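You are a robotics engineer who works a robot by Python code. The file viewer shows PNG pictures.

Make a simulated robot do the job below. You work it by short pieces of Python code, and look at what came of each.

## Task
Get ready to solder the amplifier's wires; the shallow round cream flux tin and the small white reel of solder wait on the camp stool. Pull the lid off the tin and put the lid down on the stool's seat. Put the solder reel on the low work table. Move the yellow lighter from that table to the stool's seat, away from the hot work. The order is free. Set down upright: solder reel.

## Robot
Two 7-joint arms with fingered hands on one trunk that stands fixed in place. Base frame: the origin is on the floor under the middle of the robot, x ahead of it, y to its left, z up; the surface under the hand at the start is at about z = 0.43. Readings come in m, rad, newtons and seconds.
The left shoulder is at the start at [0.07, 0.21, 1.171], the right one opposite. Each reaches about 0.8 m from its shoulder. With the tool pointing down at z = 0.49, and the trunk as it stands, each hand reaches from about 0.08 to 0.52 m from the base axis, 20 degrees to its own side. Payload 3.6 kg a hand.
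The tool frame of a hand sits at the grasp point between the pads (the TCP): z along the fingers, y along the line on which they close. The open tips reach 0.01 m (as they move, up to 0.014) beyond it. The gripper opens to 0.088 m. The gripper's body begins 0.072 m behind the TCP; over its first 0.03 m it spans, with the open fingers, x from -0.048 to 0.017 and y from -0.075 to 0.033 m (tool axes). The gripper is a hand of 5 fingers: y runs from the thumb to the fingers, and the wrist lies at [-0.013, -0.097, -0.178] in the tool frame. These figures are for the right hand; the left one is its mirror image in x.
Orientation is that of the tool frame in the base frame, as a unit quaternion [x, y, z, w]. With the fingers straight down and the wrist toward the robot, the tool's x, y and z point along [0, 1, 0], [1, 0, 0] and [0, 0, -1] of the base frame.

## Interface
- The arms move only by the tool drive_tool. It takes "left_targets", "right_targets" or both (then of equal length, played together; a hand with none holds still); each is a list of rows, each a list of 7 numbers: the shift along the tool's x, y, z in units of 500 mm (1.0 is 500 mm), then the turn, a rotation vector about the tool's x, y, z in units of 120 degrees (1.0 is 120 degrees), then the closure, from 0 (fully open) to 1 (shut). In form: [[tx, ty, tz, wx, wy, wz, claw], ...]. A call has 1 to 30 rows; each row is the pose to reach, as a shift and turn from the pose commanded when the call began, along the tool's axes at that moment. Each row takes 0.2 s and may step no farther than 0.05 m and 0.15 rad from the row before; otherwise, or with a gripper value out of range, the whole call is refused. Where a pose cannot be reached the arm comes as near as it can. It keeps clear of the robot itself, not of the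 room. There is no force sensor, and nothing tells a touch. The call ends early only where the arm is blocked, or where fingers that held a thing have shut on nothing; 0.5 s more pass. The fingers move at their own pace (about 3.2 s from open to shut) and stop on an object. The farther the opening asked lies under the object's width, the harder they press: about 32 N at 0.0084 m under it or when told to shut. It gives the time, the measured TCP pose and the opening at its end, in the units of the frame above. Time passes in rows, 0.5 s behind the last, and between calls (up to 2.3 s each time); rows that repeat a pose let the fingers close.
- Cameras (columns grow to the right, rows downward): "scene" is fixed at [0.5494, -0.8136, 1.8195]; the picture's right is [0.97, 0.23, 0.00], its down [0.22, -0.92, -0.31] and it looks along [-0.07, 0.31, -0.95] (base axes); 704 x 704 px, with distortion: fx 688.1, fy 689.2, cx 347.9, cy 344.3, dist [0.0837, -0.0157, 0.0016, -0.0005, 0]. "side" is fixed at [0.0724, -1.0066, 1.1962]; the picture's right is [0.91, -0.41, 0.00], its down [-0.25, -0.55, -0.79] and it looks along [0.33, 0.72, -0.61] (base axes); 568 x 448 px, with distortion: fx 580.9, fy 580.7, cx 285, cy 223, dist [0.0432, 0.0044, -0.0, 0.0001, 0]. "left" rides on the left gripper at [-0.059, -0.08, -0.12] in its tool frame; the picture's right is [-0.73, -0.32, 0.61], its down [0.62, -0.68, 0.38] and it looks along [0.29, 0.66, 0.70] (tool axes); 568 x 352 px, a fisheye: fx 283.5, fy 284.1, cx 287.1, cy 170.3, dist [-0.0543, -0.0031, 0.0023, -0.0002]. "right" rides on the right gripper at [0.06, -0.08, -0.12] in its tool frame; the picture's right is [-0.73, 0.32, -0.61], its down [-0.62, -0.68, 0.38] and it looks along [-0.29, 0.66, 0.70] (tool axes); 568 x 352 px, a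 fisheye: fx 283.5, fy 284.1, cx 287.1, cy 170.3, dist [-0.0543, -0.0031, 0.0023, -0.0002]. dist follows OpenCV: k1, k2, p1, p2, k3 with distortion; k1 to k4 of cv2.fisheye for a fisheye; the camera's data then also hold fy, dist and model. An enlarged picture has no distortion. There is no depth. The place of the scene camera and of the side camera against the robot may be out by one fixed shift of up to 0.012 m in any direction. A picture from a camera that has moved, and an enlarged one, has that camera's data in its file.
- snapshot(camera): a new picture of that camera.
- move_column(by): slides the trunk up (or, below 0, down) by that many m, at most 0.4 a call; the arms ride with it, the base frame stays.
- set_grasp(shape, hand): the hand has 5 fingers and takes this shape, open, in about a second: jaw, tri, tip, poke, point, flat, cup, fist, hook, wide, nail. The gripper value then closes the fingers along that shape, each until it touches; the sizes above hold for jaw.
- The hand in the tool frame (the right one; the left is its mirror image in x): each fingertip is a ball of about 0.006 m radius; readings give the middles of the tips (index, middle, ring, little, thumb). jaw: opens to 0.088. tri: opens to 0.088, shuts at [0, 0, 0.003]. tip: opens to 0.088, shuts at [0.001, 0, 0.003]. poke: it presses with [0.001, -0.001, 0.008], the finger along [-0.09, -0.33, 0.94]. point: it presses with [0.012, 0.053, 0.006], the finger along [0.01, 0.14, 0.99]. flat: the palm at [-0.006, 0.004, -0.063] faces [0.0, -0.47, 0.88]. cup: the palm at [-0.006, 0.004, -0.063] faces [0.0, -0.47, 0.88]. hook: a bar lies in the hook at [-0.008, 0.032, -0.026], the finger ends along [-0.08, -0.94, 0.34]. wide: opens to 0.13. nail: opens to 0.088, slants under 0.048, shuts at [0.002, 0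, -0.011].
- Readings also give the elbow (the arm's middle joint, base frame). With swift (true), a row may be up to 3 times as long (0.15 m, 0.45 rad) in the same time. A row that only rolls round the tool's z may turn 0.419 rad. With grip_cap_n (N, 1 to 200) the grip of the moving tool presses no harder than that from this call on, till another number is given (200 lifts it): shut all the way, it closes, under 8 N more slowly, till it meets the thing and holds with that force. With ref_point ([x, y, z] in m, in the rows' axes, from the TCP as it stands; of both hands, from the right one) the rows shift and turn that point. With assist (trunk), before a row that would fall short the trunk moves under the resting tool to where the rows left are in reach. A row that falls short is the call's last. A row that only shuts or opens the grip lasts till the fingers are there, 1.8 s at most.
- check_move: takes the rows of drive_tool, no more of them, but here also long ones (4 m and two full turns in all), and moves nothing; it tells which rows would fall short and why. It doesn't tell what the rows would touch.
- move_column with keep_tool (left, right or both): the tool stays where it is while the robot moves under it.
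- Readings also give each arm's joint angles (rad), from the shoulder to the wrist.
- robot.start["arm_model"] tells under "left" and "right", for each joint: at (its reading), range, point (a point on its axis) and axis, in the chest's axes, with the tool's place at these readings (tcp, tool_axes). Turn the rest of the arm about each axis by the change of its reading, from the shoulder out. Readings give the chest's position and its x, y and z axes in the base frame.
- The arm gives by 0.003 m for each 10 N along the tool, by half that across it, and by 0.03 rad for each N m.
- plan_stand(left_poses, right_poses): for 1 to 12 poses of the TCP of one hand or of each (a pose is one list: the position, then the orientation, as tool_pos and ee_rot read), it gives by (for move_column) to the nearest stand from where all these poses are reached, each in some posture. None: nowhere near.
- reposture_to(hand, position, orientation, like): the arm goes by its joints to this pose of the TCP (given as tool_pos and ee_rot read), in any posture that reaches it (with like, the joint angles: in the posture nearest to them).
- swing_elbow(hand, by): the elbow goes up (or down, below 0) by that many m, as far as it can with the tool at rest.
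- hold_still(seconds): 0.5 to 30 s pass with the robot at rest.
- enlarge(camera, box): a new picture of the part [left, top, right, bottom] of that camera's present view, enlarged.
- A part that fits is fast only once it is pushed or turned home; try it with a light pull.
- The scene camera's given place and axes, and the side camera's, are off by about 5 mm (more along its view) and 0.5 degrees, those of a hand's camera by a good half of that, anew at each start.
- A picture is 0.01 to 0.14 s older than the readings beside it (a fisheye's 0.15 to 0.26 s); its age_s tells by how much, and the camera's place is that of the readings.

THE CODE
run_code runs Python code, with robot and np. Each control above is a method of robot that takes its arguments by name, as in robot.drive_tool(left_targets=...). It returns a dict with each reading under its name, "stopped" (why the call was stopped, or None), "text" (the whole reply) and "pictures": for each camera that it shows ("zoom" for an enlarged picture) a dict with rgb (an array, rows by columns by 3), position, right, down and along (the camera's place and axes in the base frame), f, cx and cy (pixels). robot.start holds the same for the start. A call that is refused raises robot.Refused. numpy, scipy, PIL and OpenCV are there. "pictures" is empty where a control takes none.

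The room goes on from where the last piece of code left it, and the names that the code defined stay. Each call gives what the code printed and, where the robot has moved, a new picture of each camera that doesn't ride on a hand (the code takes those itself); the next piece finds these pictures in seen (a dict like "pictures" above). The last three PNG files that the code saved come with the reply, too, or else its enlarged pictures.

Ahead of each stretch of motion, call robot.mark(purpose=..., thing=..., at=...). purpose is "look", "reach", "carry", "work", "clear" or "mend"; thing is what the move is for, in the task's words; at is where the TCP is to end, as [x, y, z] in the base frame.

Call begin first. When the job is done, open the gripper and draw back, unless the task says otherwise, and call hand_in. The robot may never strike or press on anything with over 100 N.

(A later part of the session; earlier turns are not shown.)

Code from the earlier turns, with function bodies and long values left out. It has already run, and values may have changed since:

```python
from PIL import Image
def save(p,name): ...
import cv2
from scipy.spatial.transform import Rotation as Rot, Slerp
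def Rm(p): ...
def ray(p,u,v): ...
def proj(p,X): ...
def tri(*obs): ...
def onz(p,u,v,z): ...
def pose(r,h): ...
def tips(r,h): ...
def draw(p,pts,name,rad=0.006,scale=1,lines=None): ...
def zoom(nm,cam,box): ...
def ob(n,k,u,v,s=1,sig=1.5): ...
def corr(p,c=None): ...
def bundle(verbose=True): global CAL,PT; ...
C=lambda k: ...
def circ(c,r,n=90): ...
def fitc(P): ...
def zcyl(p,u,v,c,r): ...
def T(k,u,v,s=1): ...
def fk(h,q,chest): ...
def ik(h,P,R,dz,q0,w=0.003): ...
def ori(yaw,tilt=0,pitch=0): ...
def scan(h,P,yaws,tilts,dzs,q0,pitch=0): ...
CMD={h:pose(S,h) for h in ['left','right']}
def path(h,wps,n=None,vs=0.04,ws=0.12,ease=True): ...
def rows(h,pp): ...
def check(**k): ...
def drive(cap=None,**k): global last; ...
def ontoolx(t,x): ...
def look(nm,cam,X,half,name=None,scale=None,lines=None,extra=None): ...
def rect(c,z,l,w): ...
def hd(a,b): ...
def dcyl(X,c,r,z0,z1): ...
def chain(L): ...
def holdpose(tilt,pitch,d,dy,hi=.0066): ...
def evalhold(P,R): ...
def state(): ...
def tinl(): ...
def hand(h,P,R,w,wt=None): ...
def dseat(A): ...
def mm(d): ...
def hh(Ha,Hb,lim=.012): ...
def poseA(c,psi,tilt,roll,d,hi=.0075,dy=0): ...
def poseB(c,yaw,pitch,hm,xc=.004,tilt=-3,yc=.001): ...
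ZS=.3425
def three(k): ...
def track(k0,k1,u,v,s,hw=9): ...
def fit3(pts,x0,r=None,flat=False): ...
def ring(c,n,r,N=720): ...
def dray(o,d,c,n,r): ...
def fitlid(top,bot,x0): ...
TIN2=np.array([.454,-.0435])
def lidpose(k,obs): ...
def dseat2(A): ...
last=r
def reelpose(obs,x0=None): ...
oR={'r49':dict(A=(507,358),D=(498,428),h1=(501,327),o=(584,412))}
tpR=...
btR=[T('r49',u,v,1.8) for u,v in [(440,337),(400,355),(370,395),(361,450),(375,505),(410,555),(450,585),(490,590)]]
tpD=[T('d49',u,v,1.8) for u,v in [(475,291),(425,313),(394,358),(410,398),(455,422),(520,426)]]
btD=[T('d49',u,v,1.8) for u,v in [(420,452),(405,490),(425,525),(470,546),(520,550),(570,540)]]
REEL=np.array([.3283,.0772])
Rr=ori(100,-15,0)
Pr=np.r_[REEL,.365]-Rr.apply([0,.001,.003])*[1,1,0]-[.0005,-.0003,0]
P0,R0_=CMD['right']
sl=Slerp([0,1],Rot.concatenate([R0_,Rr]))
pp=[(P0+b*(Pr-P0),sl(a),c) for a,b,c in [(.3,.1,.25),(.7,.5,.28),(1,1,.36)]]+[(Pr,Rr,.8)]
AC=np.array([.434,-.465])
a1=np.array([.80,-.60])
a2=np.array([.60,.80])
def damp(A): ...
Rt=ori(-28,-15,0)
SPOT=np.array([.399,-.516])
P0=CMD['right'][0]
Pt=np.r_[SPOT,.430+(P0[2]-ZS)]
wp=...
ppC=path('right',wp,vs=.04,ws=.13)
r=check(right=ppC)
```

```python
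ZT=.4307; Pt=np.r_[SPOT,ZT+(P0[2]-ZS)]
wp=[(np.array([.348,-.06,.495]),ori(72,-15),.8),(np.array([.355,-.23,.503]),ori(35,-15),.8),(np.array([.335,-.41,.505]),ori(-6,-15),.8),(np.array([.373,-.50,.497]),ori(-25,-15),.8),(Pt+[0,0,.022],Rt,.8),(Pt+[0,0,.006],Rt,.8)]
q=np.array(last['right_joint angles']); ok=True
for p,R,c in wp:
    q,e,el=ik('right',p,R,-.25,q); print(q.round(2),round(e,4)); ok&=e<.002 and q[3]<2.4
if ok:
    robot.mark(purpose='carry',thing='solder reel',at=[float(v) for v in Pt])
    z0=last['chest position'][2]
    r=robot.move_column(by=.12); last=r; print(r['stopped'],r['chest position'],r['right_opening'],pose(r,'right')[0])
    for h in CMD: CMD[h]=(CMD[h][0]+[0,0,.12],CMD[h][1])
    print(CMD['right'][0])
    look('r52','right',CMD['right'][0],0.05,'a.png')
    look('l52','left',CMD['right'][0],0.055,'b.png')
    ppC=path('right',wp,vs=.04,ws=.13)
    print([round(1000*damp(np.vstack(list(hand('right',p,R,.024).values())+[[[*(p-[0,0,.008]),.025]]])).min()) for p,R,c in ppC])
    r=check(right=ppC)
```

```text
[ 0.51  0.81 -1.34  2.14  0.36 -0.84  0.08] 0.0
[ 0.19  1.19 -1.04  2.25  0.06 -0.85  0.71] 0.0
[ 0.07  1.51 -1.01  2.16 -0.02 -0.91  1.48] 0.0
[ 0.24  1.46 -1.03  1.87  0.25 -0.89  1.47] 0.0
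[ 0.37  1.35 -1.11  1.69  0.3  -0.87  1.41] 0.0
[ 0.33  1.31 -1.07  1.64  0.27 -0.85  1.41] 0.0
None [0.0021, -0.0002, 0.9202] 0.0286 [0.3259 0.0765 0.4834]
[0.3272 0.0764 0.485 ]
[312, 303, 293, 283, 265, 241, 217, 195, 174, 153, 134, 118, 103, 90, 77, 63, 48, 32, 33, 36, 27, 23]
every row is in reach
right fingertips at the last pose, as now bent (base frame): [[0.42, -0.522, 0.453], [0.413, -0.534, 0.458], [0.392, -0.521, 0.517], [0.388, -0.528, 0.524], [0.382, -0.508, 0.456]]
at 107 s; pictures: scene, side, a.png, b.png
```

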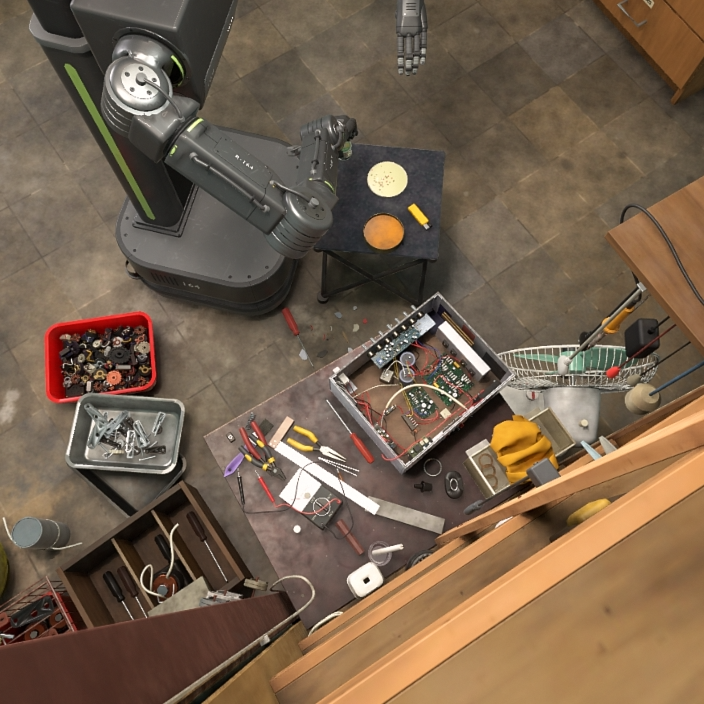

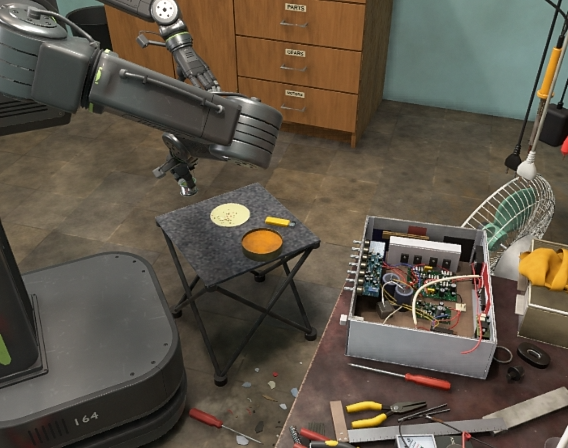

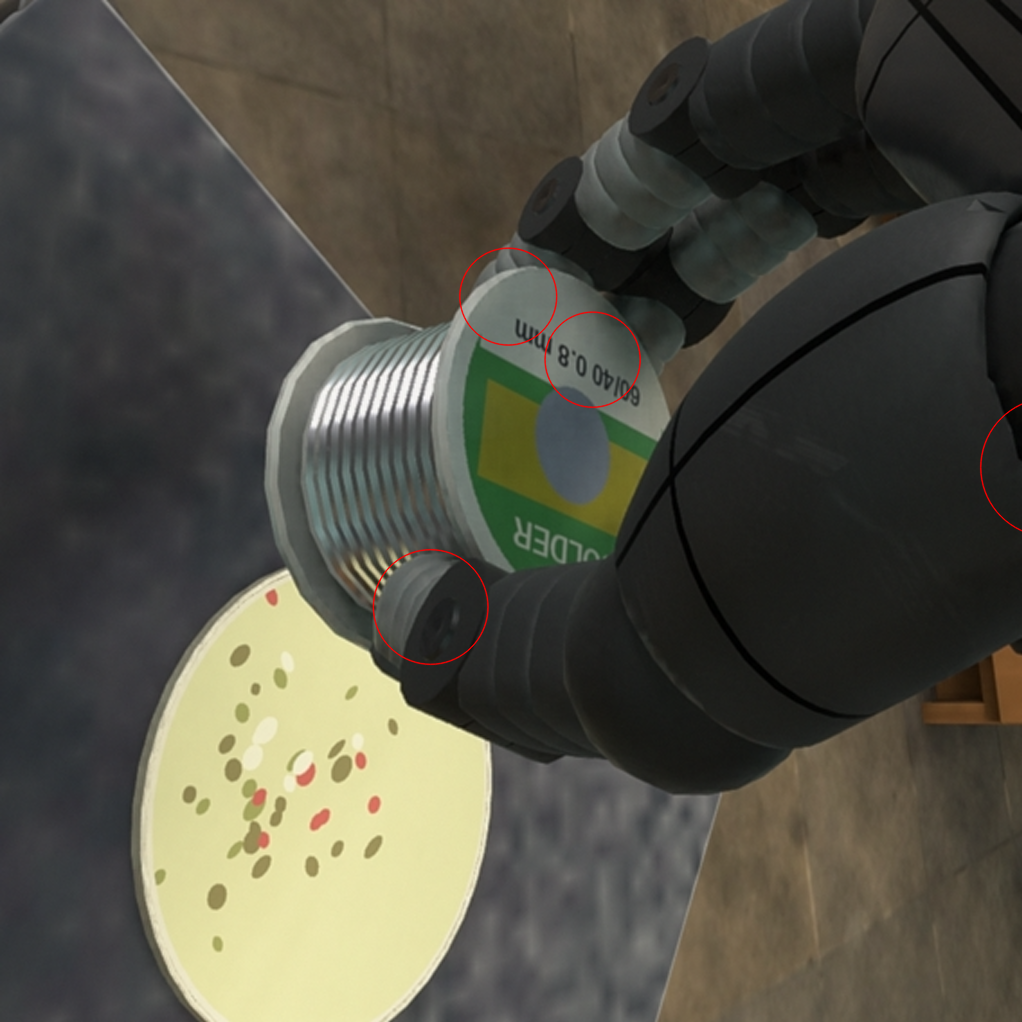

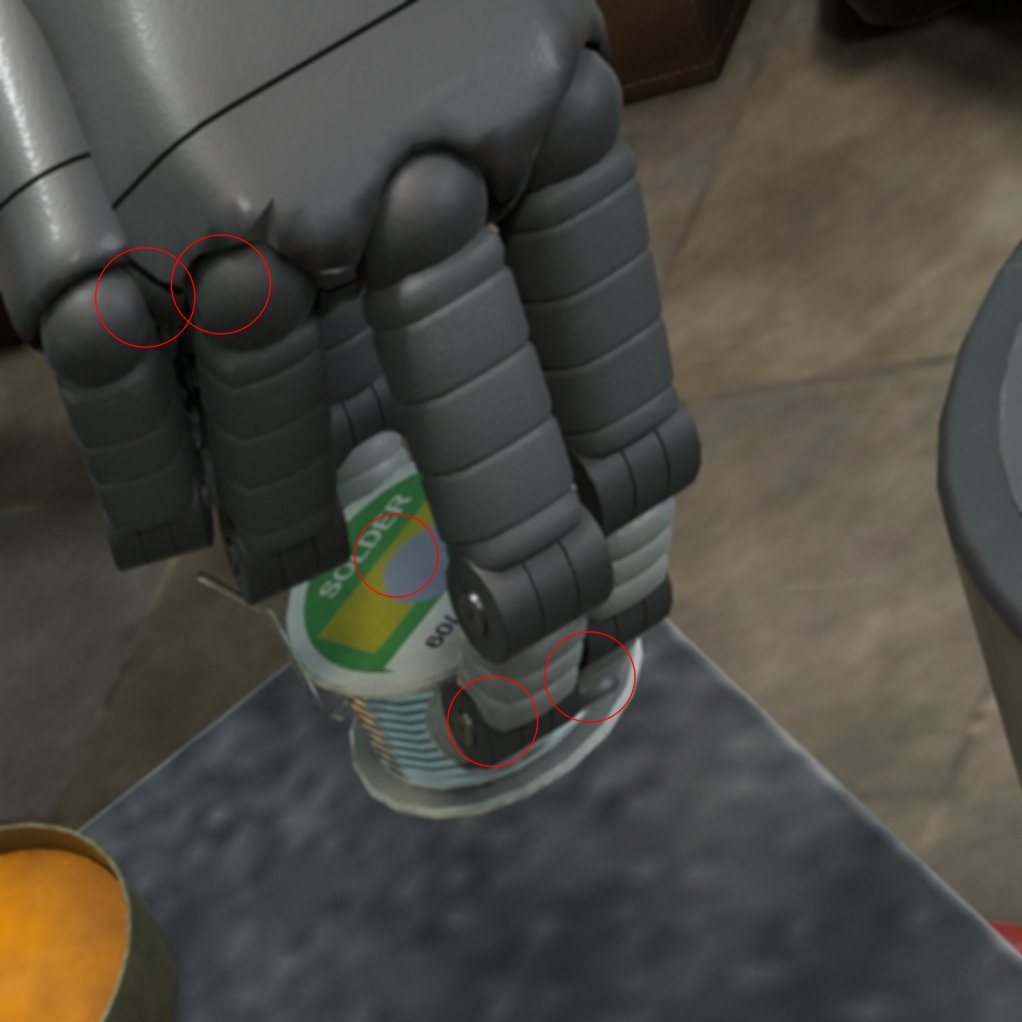

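```python
x=reelpose({'r52':dict(A=(487,378),D=(478,474),h1=(480,332),o=(573,445)),'l52':dict(B=(367,654),C=(319,637),h2=(390,671))},x0=[*CMD['right'][0],0,0,-.3])
drive(right=ppC)
X=(*SPOT,0.452)
L=[circ([*SPOT,ZT],.0205)]
look('s53','scene',X,0.09,'a.png',lines=L)
look('d53','side',X,0.07,'b.png',lines=L)
look('r53','right',X,0.06,'c.png',lines=L)
```

```text
top [0.3264 0.0771 0.4921] up [-0.0638  0.0404  0.9971] yaw -14.2 tool [-0.0029  0.0005 -0.0083] res 3.0
t 112.2 stopped None chest z 0.9208
right [ 0.3983 -0.5168  0.461 ] err [-0.0007 -0.0008  0.0018] rot err [-0.0018 -0.0008 -0.0028] open 0.0286 q [0.742, 1.339, -1.581, 1.648, 0.262, -0.82, 1.564]
at 112 s; pictures: scene, side, a.png, b.png, c.png
```

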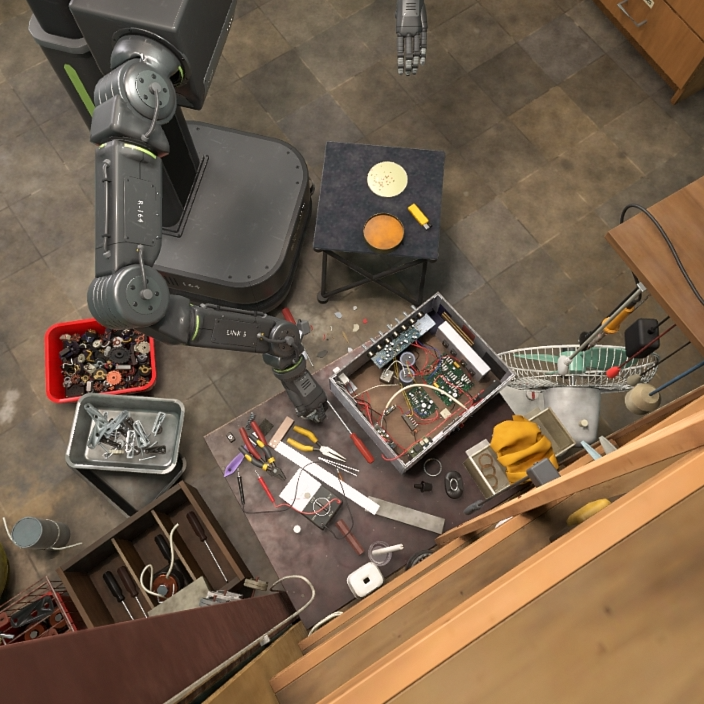

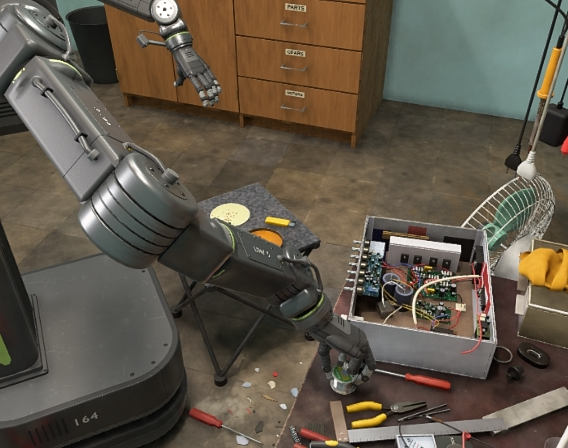

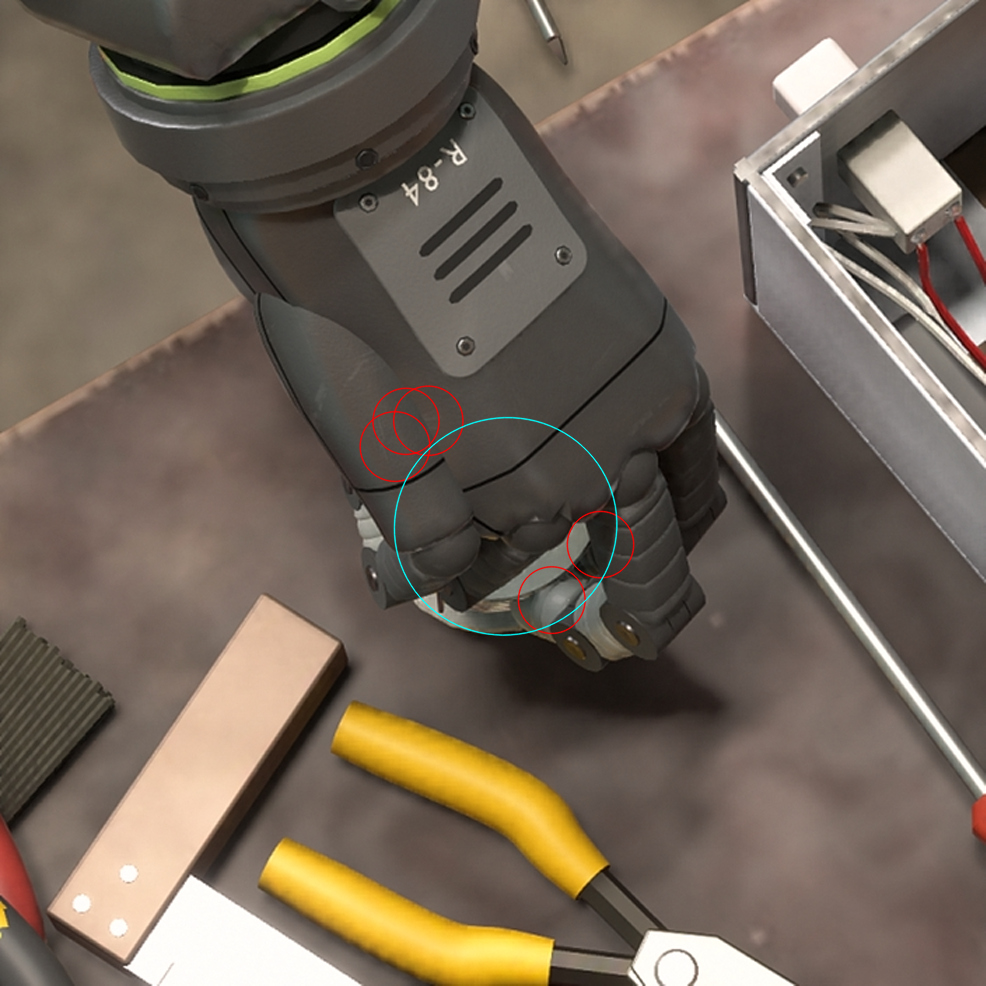

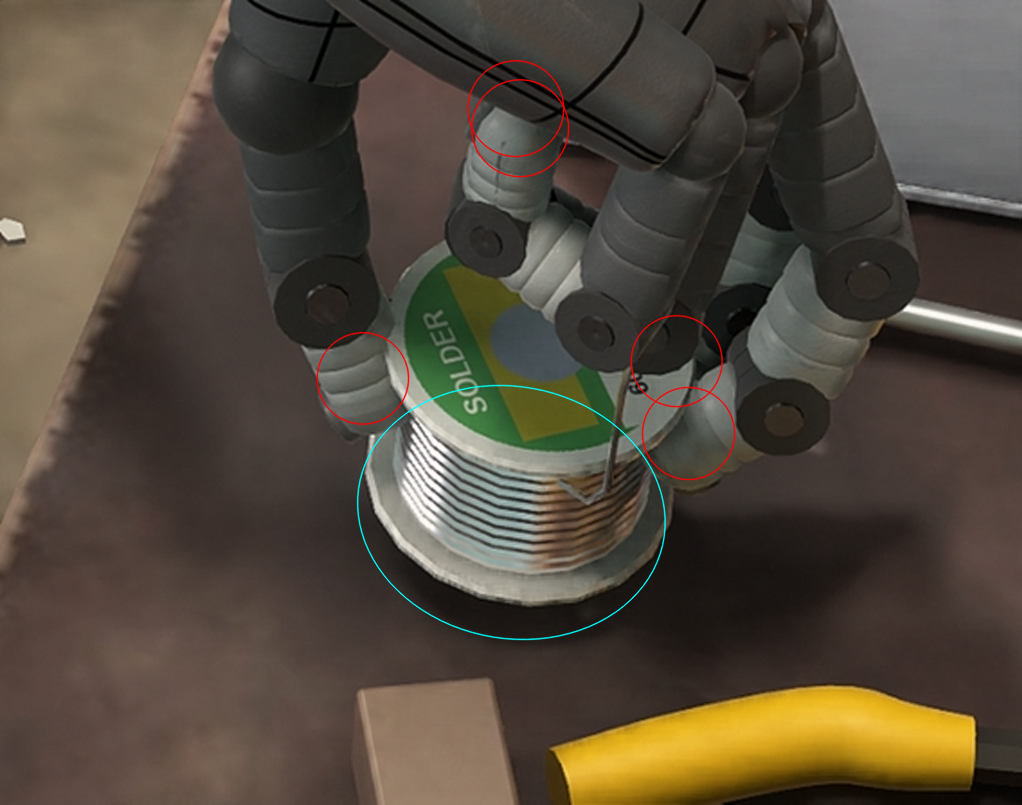

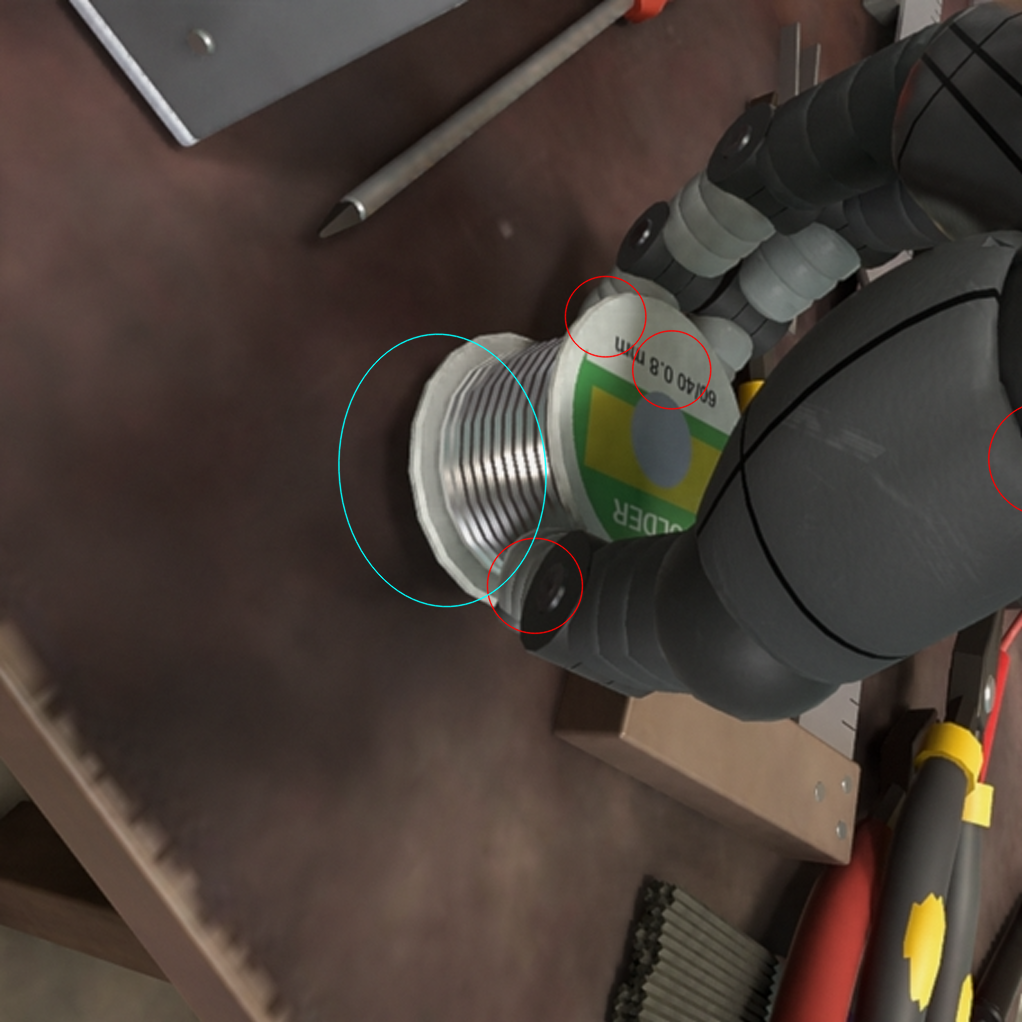

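```python
x=reelpose({'r53':dict(A=(593,386),D=(584,466),h1=(586,349),o=(662,440)),'d53':dict(D=(443,269),C=(526,441),B=(599,423),h2=(640,426),o=(533,341))},x0=[*SPOT,.468,0,0,-2.5])
bt=[T('r53',u,v,1.8) for u,v in [(510,333),(470,338),(430,378),(411,440),(413,505),(440,565),(480,603)]]+[T('d53',u,v,1.8) for u,v in [(365,470),(378,520),(420,566),(480,598),(550,606),(610,590),(655,555),(672,510)]]
print(fit3(bt,[*SPOT,.44,0,0,.02],r=.0205,flat=True)); print(fit3(bt,[*SPOT,.44,0,0,.02],r=.0205))
print('speck',tri(T('s53',716,620,1.4),T('r53',506,229,1.8),T('d44',631,524,1.8)))
```

```text
top [ 0.3988 -0.5189  0.4696] up [0.0399 0.0089 0.9992] yaw -140.7 tool [-0.0038  0.0014 -0.0079] res 3.7
((array([ 0.3981, -0.5192,  0.4422]), array([0., 0., 1.]), 0.0205), np.float64(0.00035349409190288394), np.float64(0.00017508268571263727))
((array([ 0.398 , -0.5189,  0.442 ]), array([ 0.0253, -0.0241,  0.9994]), 0.0205), np.float64(0.0002243835576635836), np.float64(0.00012003233618933239))
speck (array([ 0.4413, -0.5238,  0.4305]), [0.0003, 0.0002, 0.0004])
at 112 s; pictures: none, as the robot has not moved
```

```python
P0,R0_=CMD['right']; Rl=Rot.from_rotvec(np.cross([.033,-.008,1],[0,0,1]))*R0_; sl=Slerp([0,1],Rot.concatenate([R0_,Rl]))
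Pd=P0+[0,.001,-.0105]
pp=[(P0+a*(Pd-P0),sl(b),.8) for a,b in [(.4,.5),(.75,1),(1,1)]]
robot.mark(purpose='carry',thing='solder reel',at=[float(v) for v in Pd])
r=drive(right=pp)
X=(*SPOT,0.448)
look('d54','side',X,0.07,'a.png')
if r['stopped'] is None:
    robot.mark(purpose='clear',thing='solder reel',at=[float(v) for v in Pd])
    drive(right=[(Pd,Rl,.25)])
    look('d55','side',X,0.07,'b.png')
    look('r55','right',X,0.06,'c.png')
    print(last['right_fingertips'])
```

```text
t 113.2 stopped None chest z 0.9208
right [ 0.3989 -0.5162  0.4509] err [-0.0001 -0.0012  0.0022] rot err [ 0.0021 -0.0033 -0.0004] open 0.0287 q [0.707, 1.318, -1.578, 1.623, 0.183, -0.808, 1.646]
t 114.9 stopped None chest z 0.9208
right [ 0.4009 -0.5159  0.4499] err [ 0.0019 -0.0009  0.0012] rot err [ 0.0036 -0.0021  0.0004] open 0.066 q [0.707, 1.316, -1.58, 1.621, 0.183, -0.808, 1.646]
[[0.0079, 0.0387, 0.0029], [-0.0069, 0.039, 0.0028], [-0.0208, -0.0063, -0.0482], [-0.0311, -0.0063, -0.0528], [0.0008, -0.0407, 0.0012]]
at 115 s; pictures: scene, side, a.png, b.png, c.png
```

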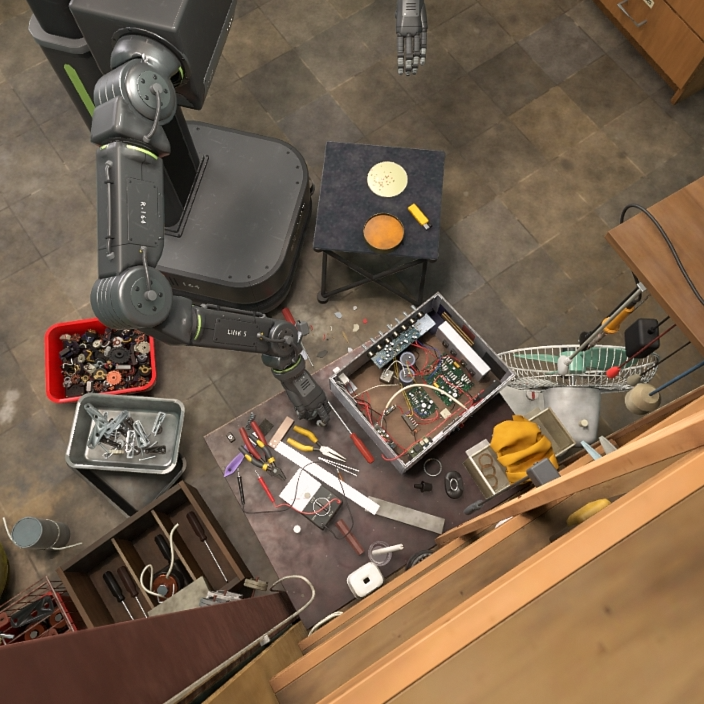

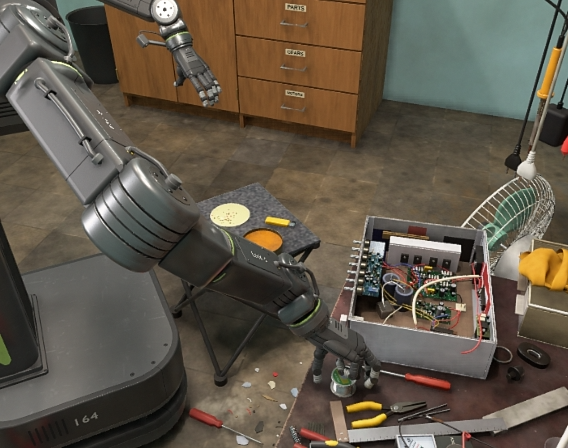

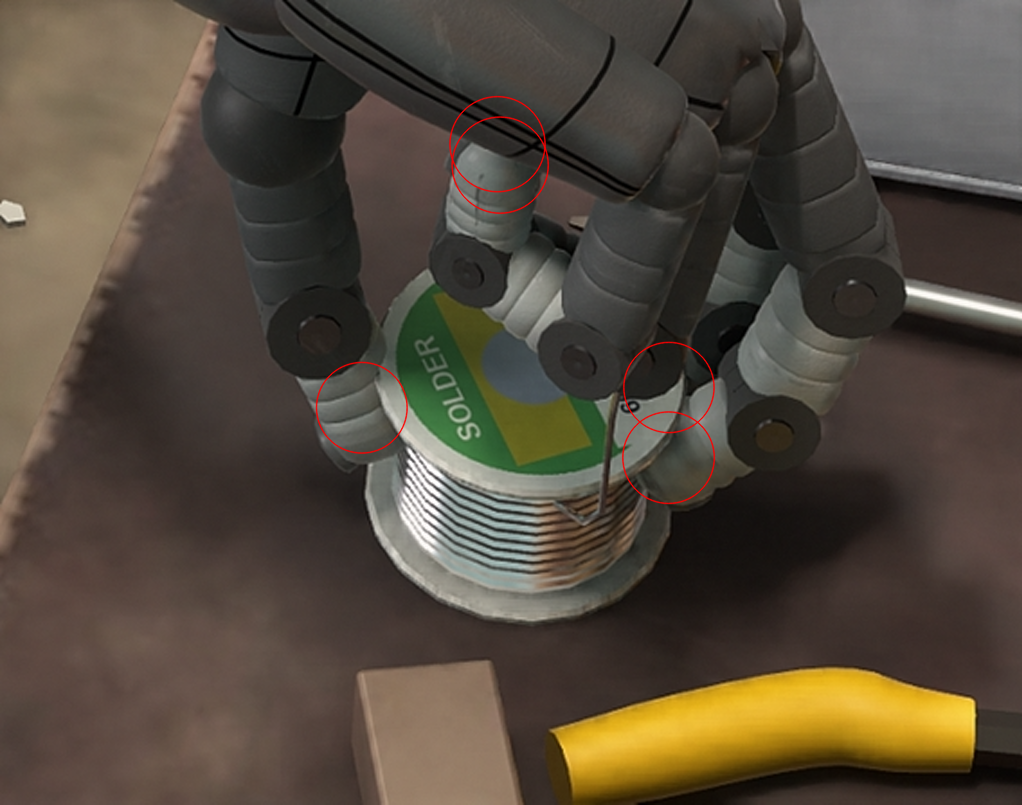

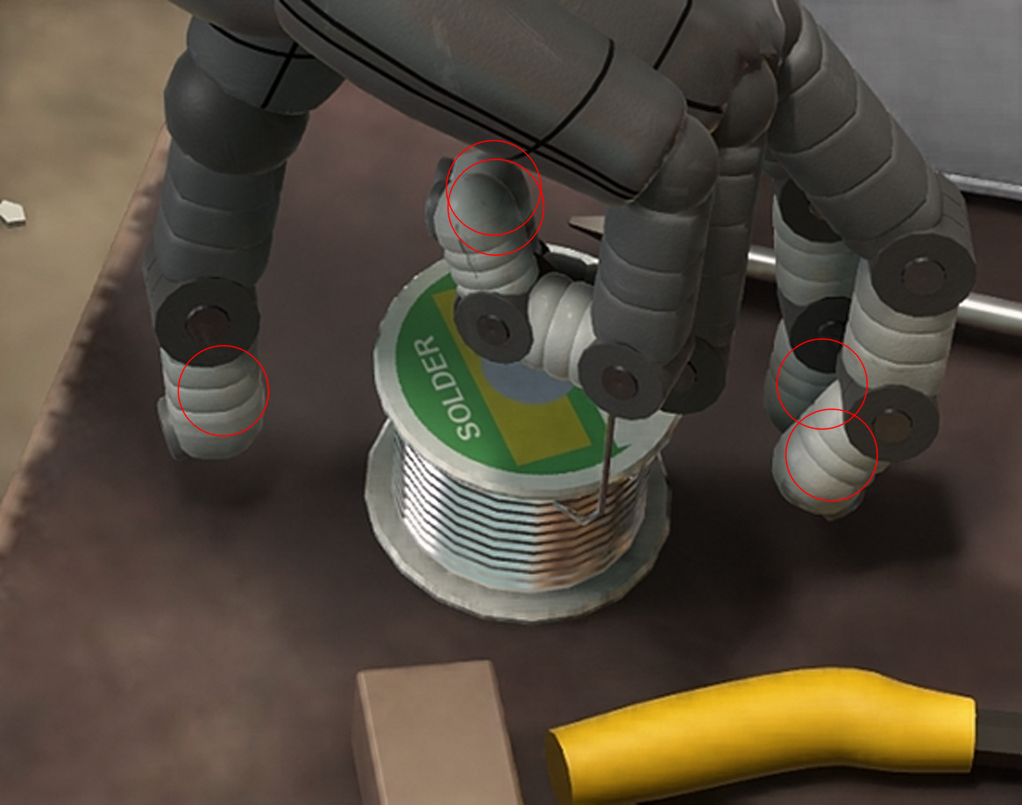

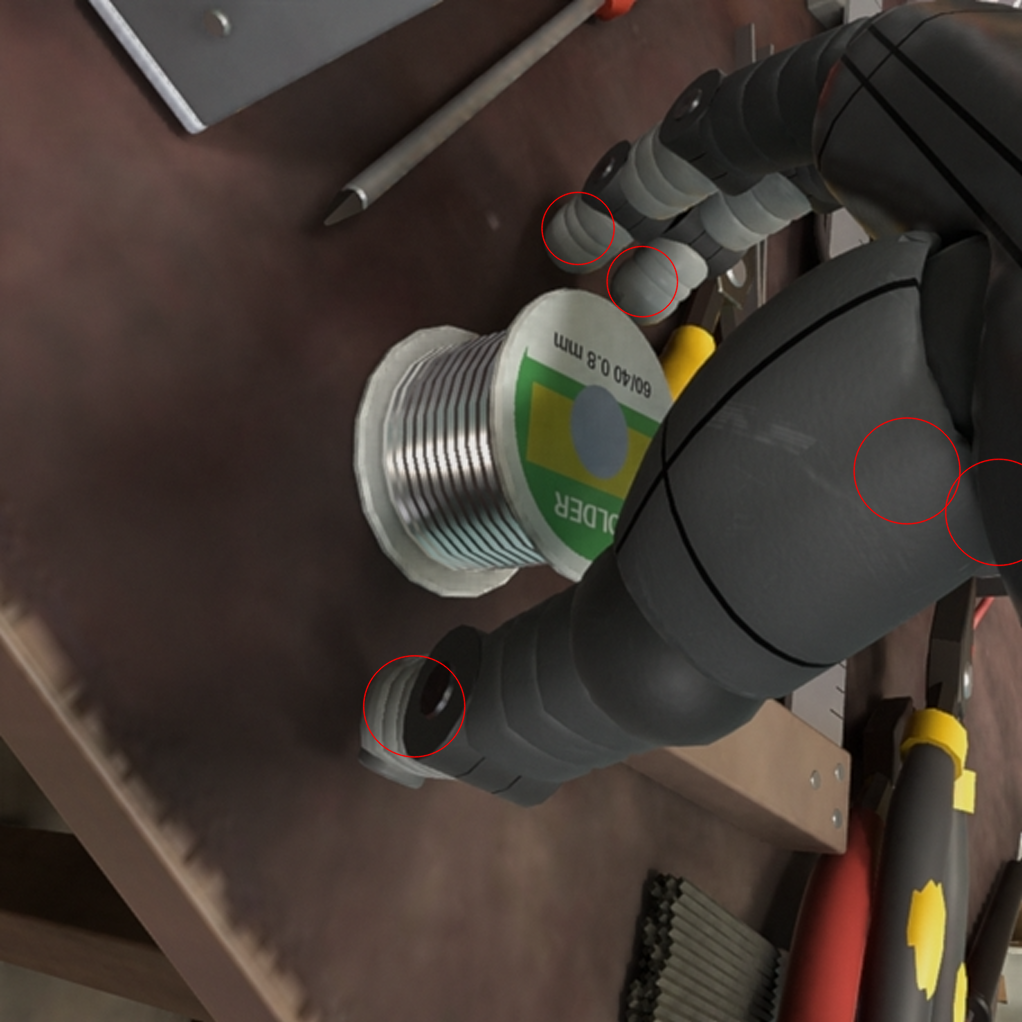

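```python
Pend=np.array([.34,-.505,.575])
pp=path('right',[(Pd+[0,0,.05],Rl,.22),(np.array([.382,-.515,.545]),Rl,.1),(Pend,ori(-28,-10),0)],vs=.025)
print([round(1000*damp(np.vstack(list(hand('right',p,R,.05-.044*c).values()))).min()) for p,R,c in pp])
r=check(right=pp)
if 'every row is in reach' in r['text']:
    robot.mark(purpose='clear',thing='solder reel',at=[float(v) for v in Pend])
    drive(right=pp)
    look('s56','scene',(.40,-.52,.43),0.15,'a.png')
    look('d56','side',(.42,-.50,.46),0.13,'b.png')
    look('s57','scene',(0.43,0.05,0.35),0.19,'c.png')
```

```text
[23, 29, 35, 46, 58, 70, 80, 85]
every row is in reach
right fingertips at the last pose, as now bent (base frame): [[0.377, -0.518, 0.57], [0.37, -0.531, 0.573], [0.328, -0.514, 0.625], [0.323, -0.522, 0.631], [0.304, -0.488, 0.572]]
t 117.0 stopped None chest z 0.9208
right [ 0.3395 -0.5052  0.5749] err [-0.0005 -0.0002 -0.0001] rot err [-0.0001 -0.0041  0.0001] open 0.082 q [0.768, 1.756, -1.506, 2.108, 0.375, -0.82, 1.515]
at 120 s; pictures: scene, side, a.png, b.png, c.png
```

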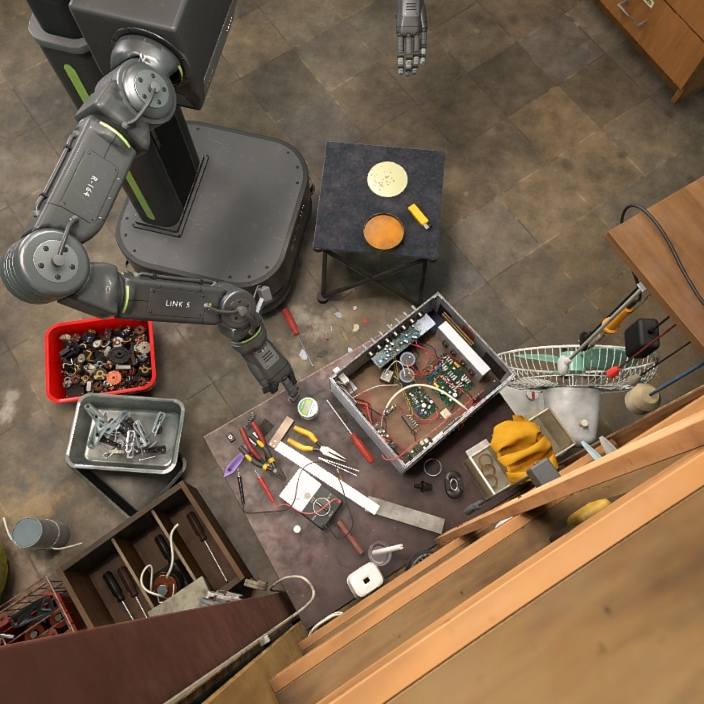

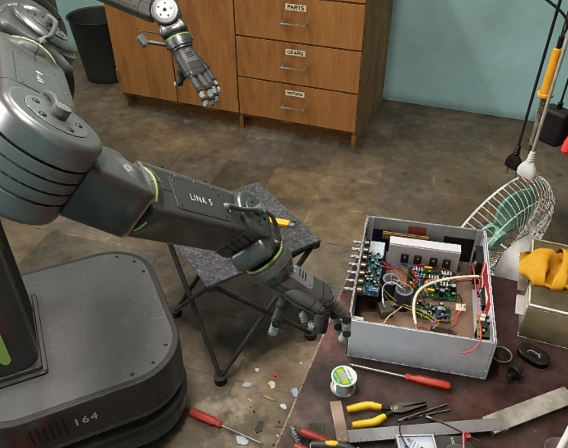

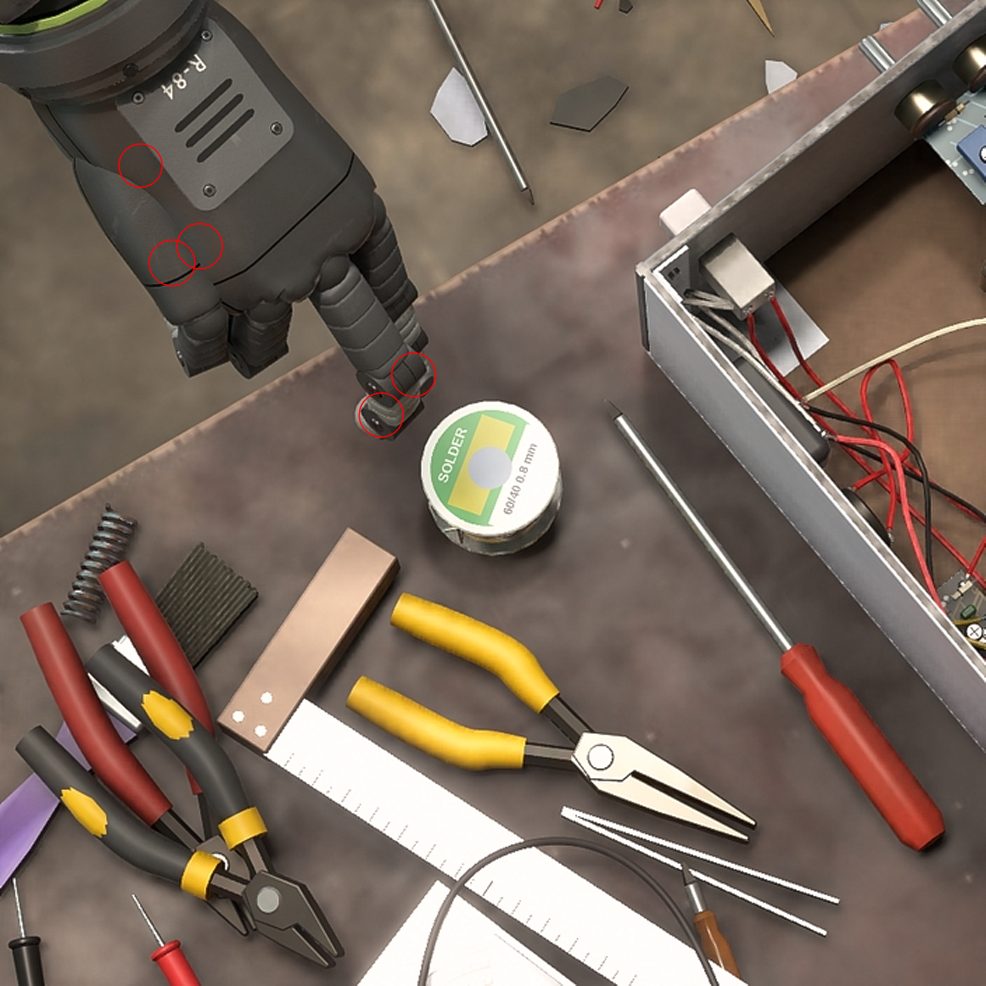

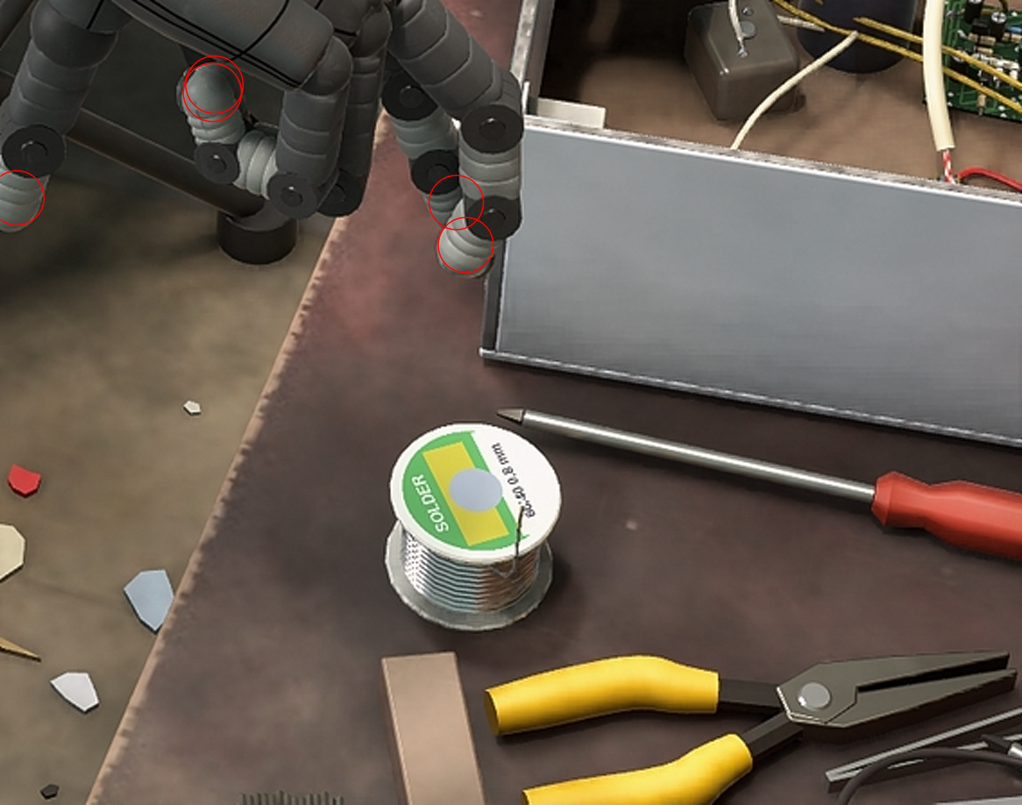

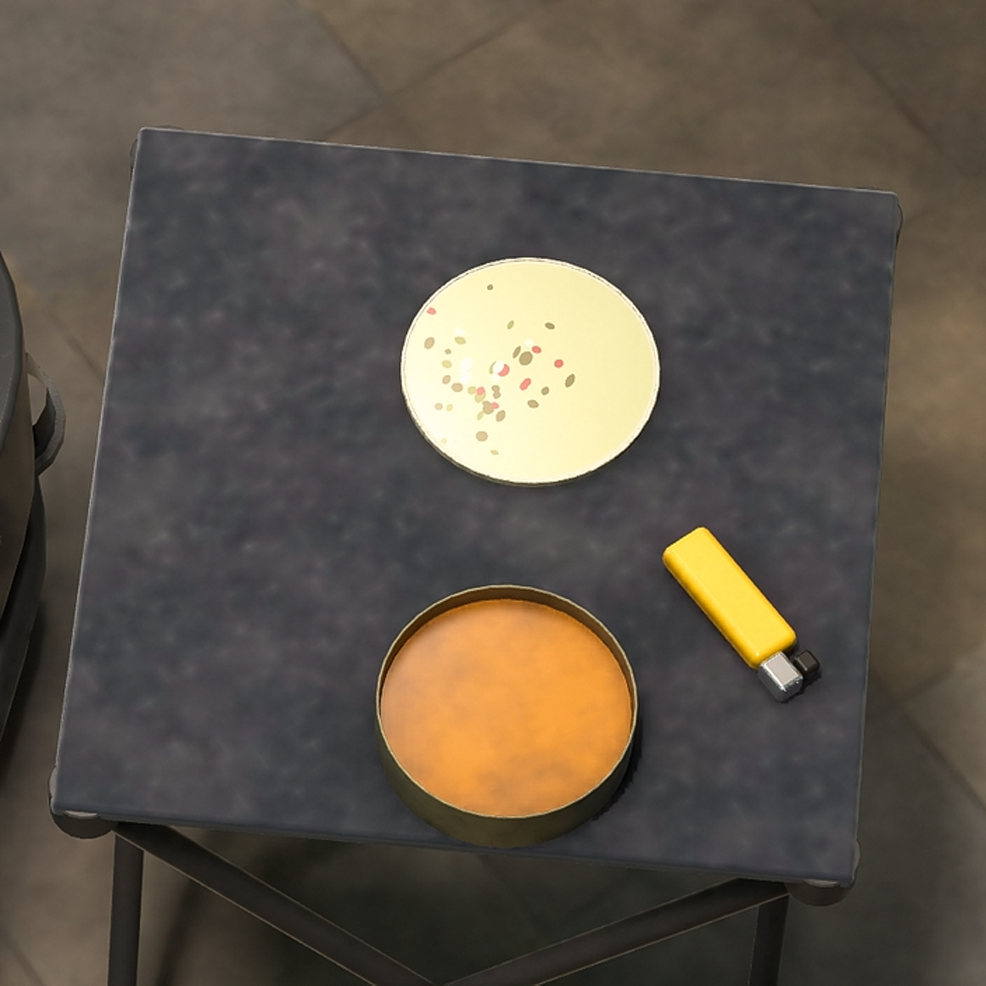

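```python
a=robot.start['pictures']['scene']['rgb']; b=robot.snapshot(camera='scene')['pictures']['scene']['rgb']
Image.fromarray(np.hstack([a,b])).save('a.png')
fa,fb=[cv2.GaussianBlur(i.astype(np.float32),(0,0),1) for i in (a,b)]
Image.fromarray(np.clip(abs(fa-fb*np.median(fa/(fb+1e-3))).max(2)*3,0,255).astype(np.uint8)).save('b.png')
print('reel top',tri(T('s56',490,467,1.4),T('d56',476,491,1.8)))
print('tin',fitc([onz(*T('s57',u,v,1.4),.367) for u,v in [(377,700),(505,585),(637,700),(507,817),(415,620),(600,782)]]))
print('stool',[onz(*T('s57',u,v,1.4),ZS)[:2] for u,v in [(140,128),(899,194),(853,886),(52,808)]])
```

```text
reel top (array([ 0.3991, -0.5172,  0.4588]), [0.0004, 0.0004])
tin (array([ 0.4546, -0.0427,  0.0474]), np.float64(0.0004146474932036834))
stool [array([0.2584, 0.1804]), array([0.5526, 0.2206]), array([ 0.5932, -0.0743]), array([ 0.2991, -0.1128])]
at 122 s; pictures: a.png, b.png
```

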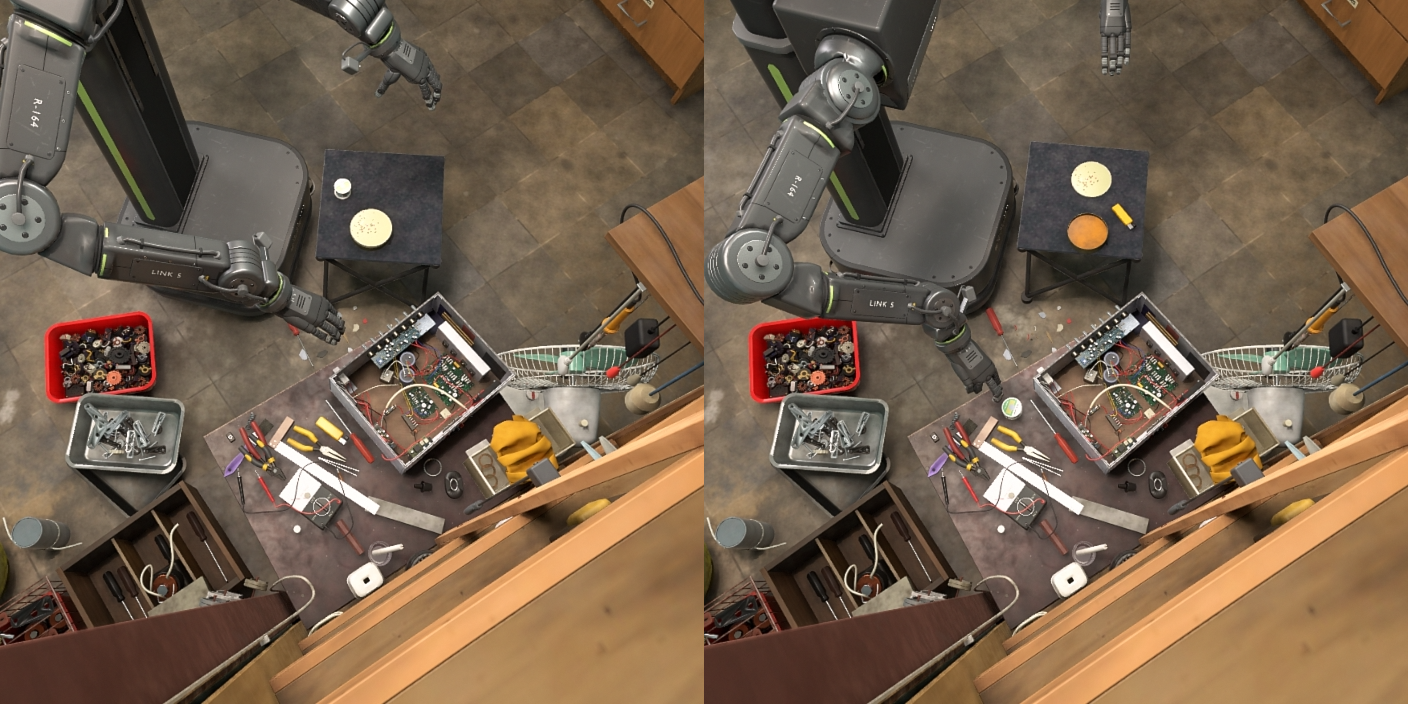

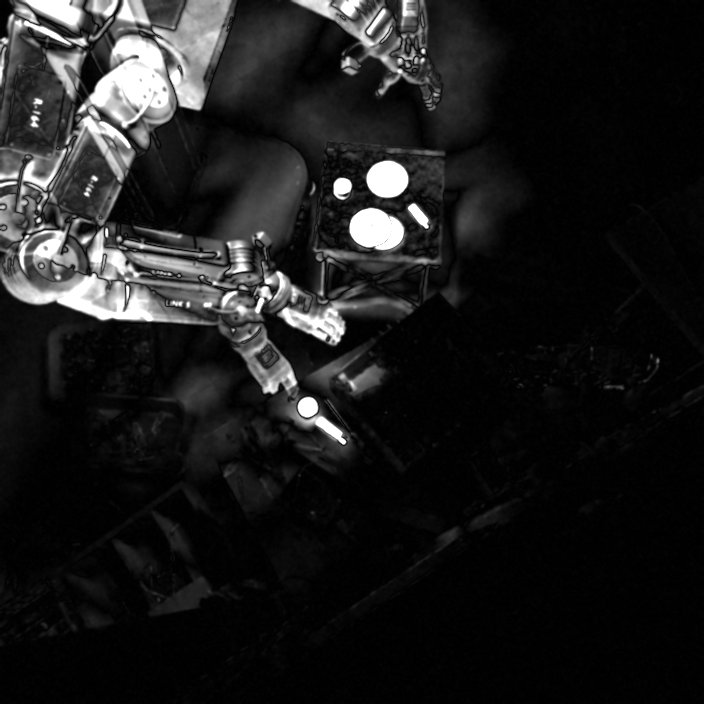

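Request:
hand_in()

```text
Handed in.
```

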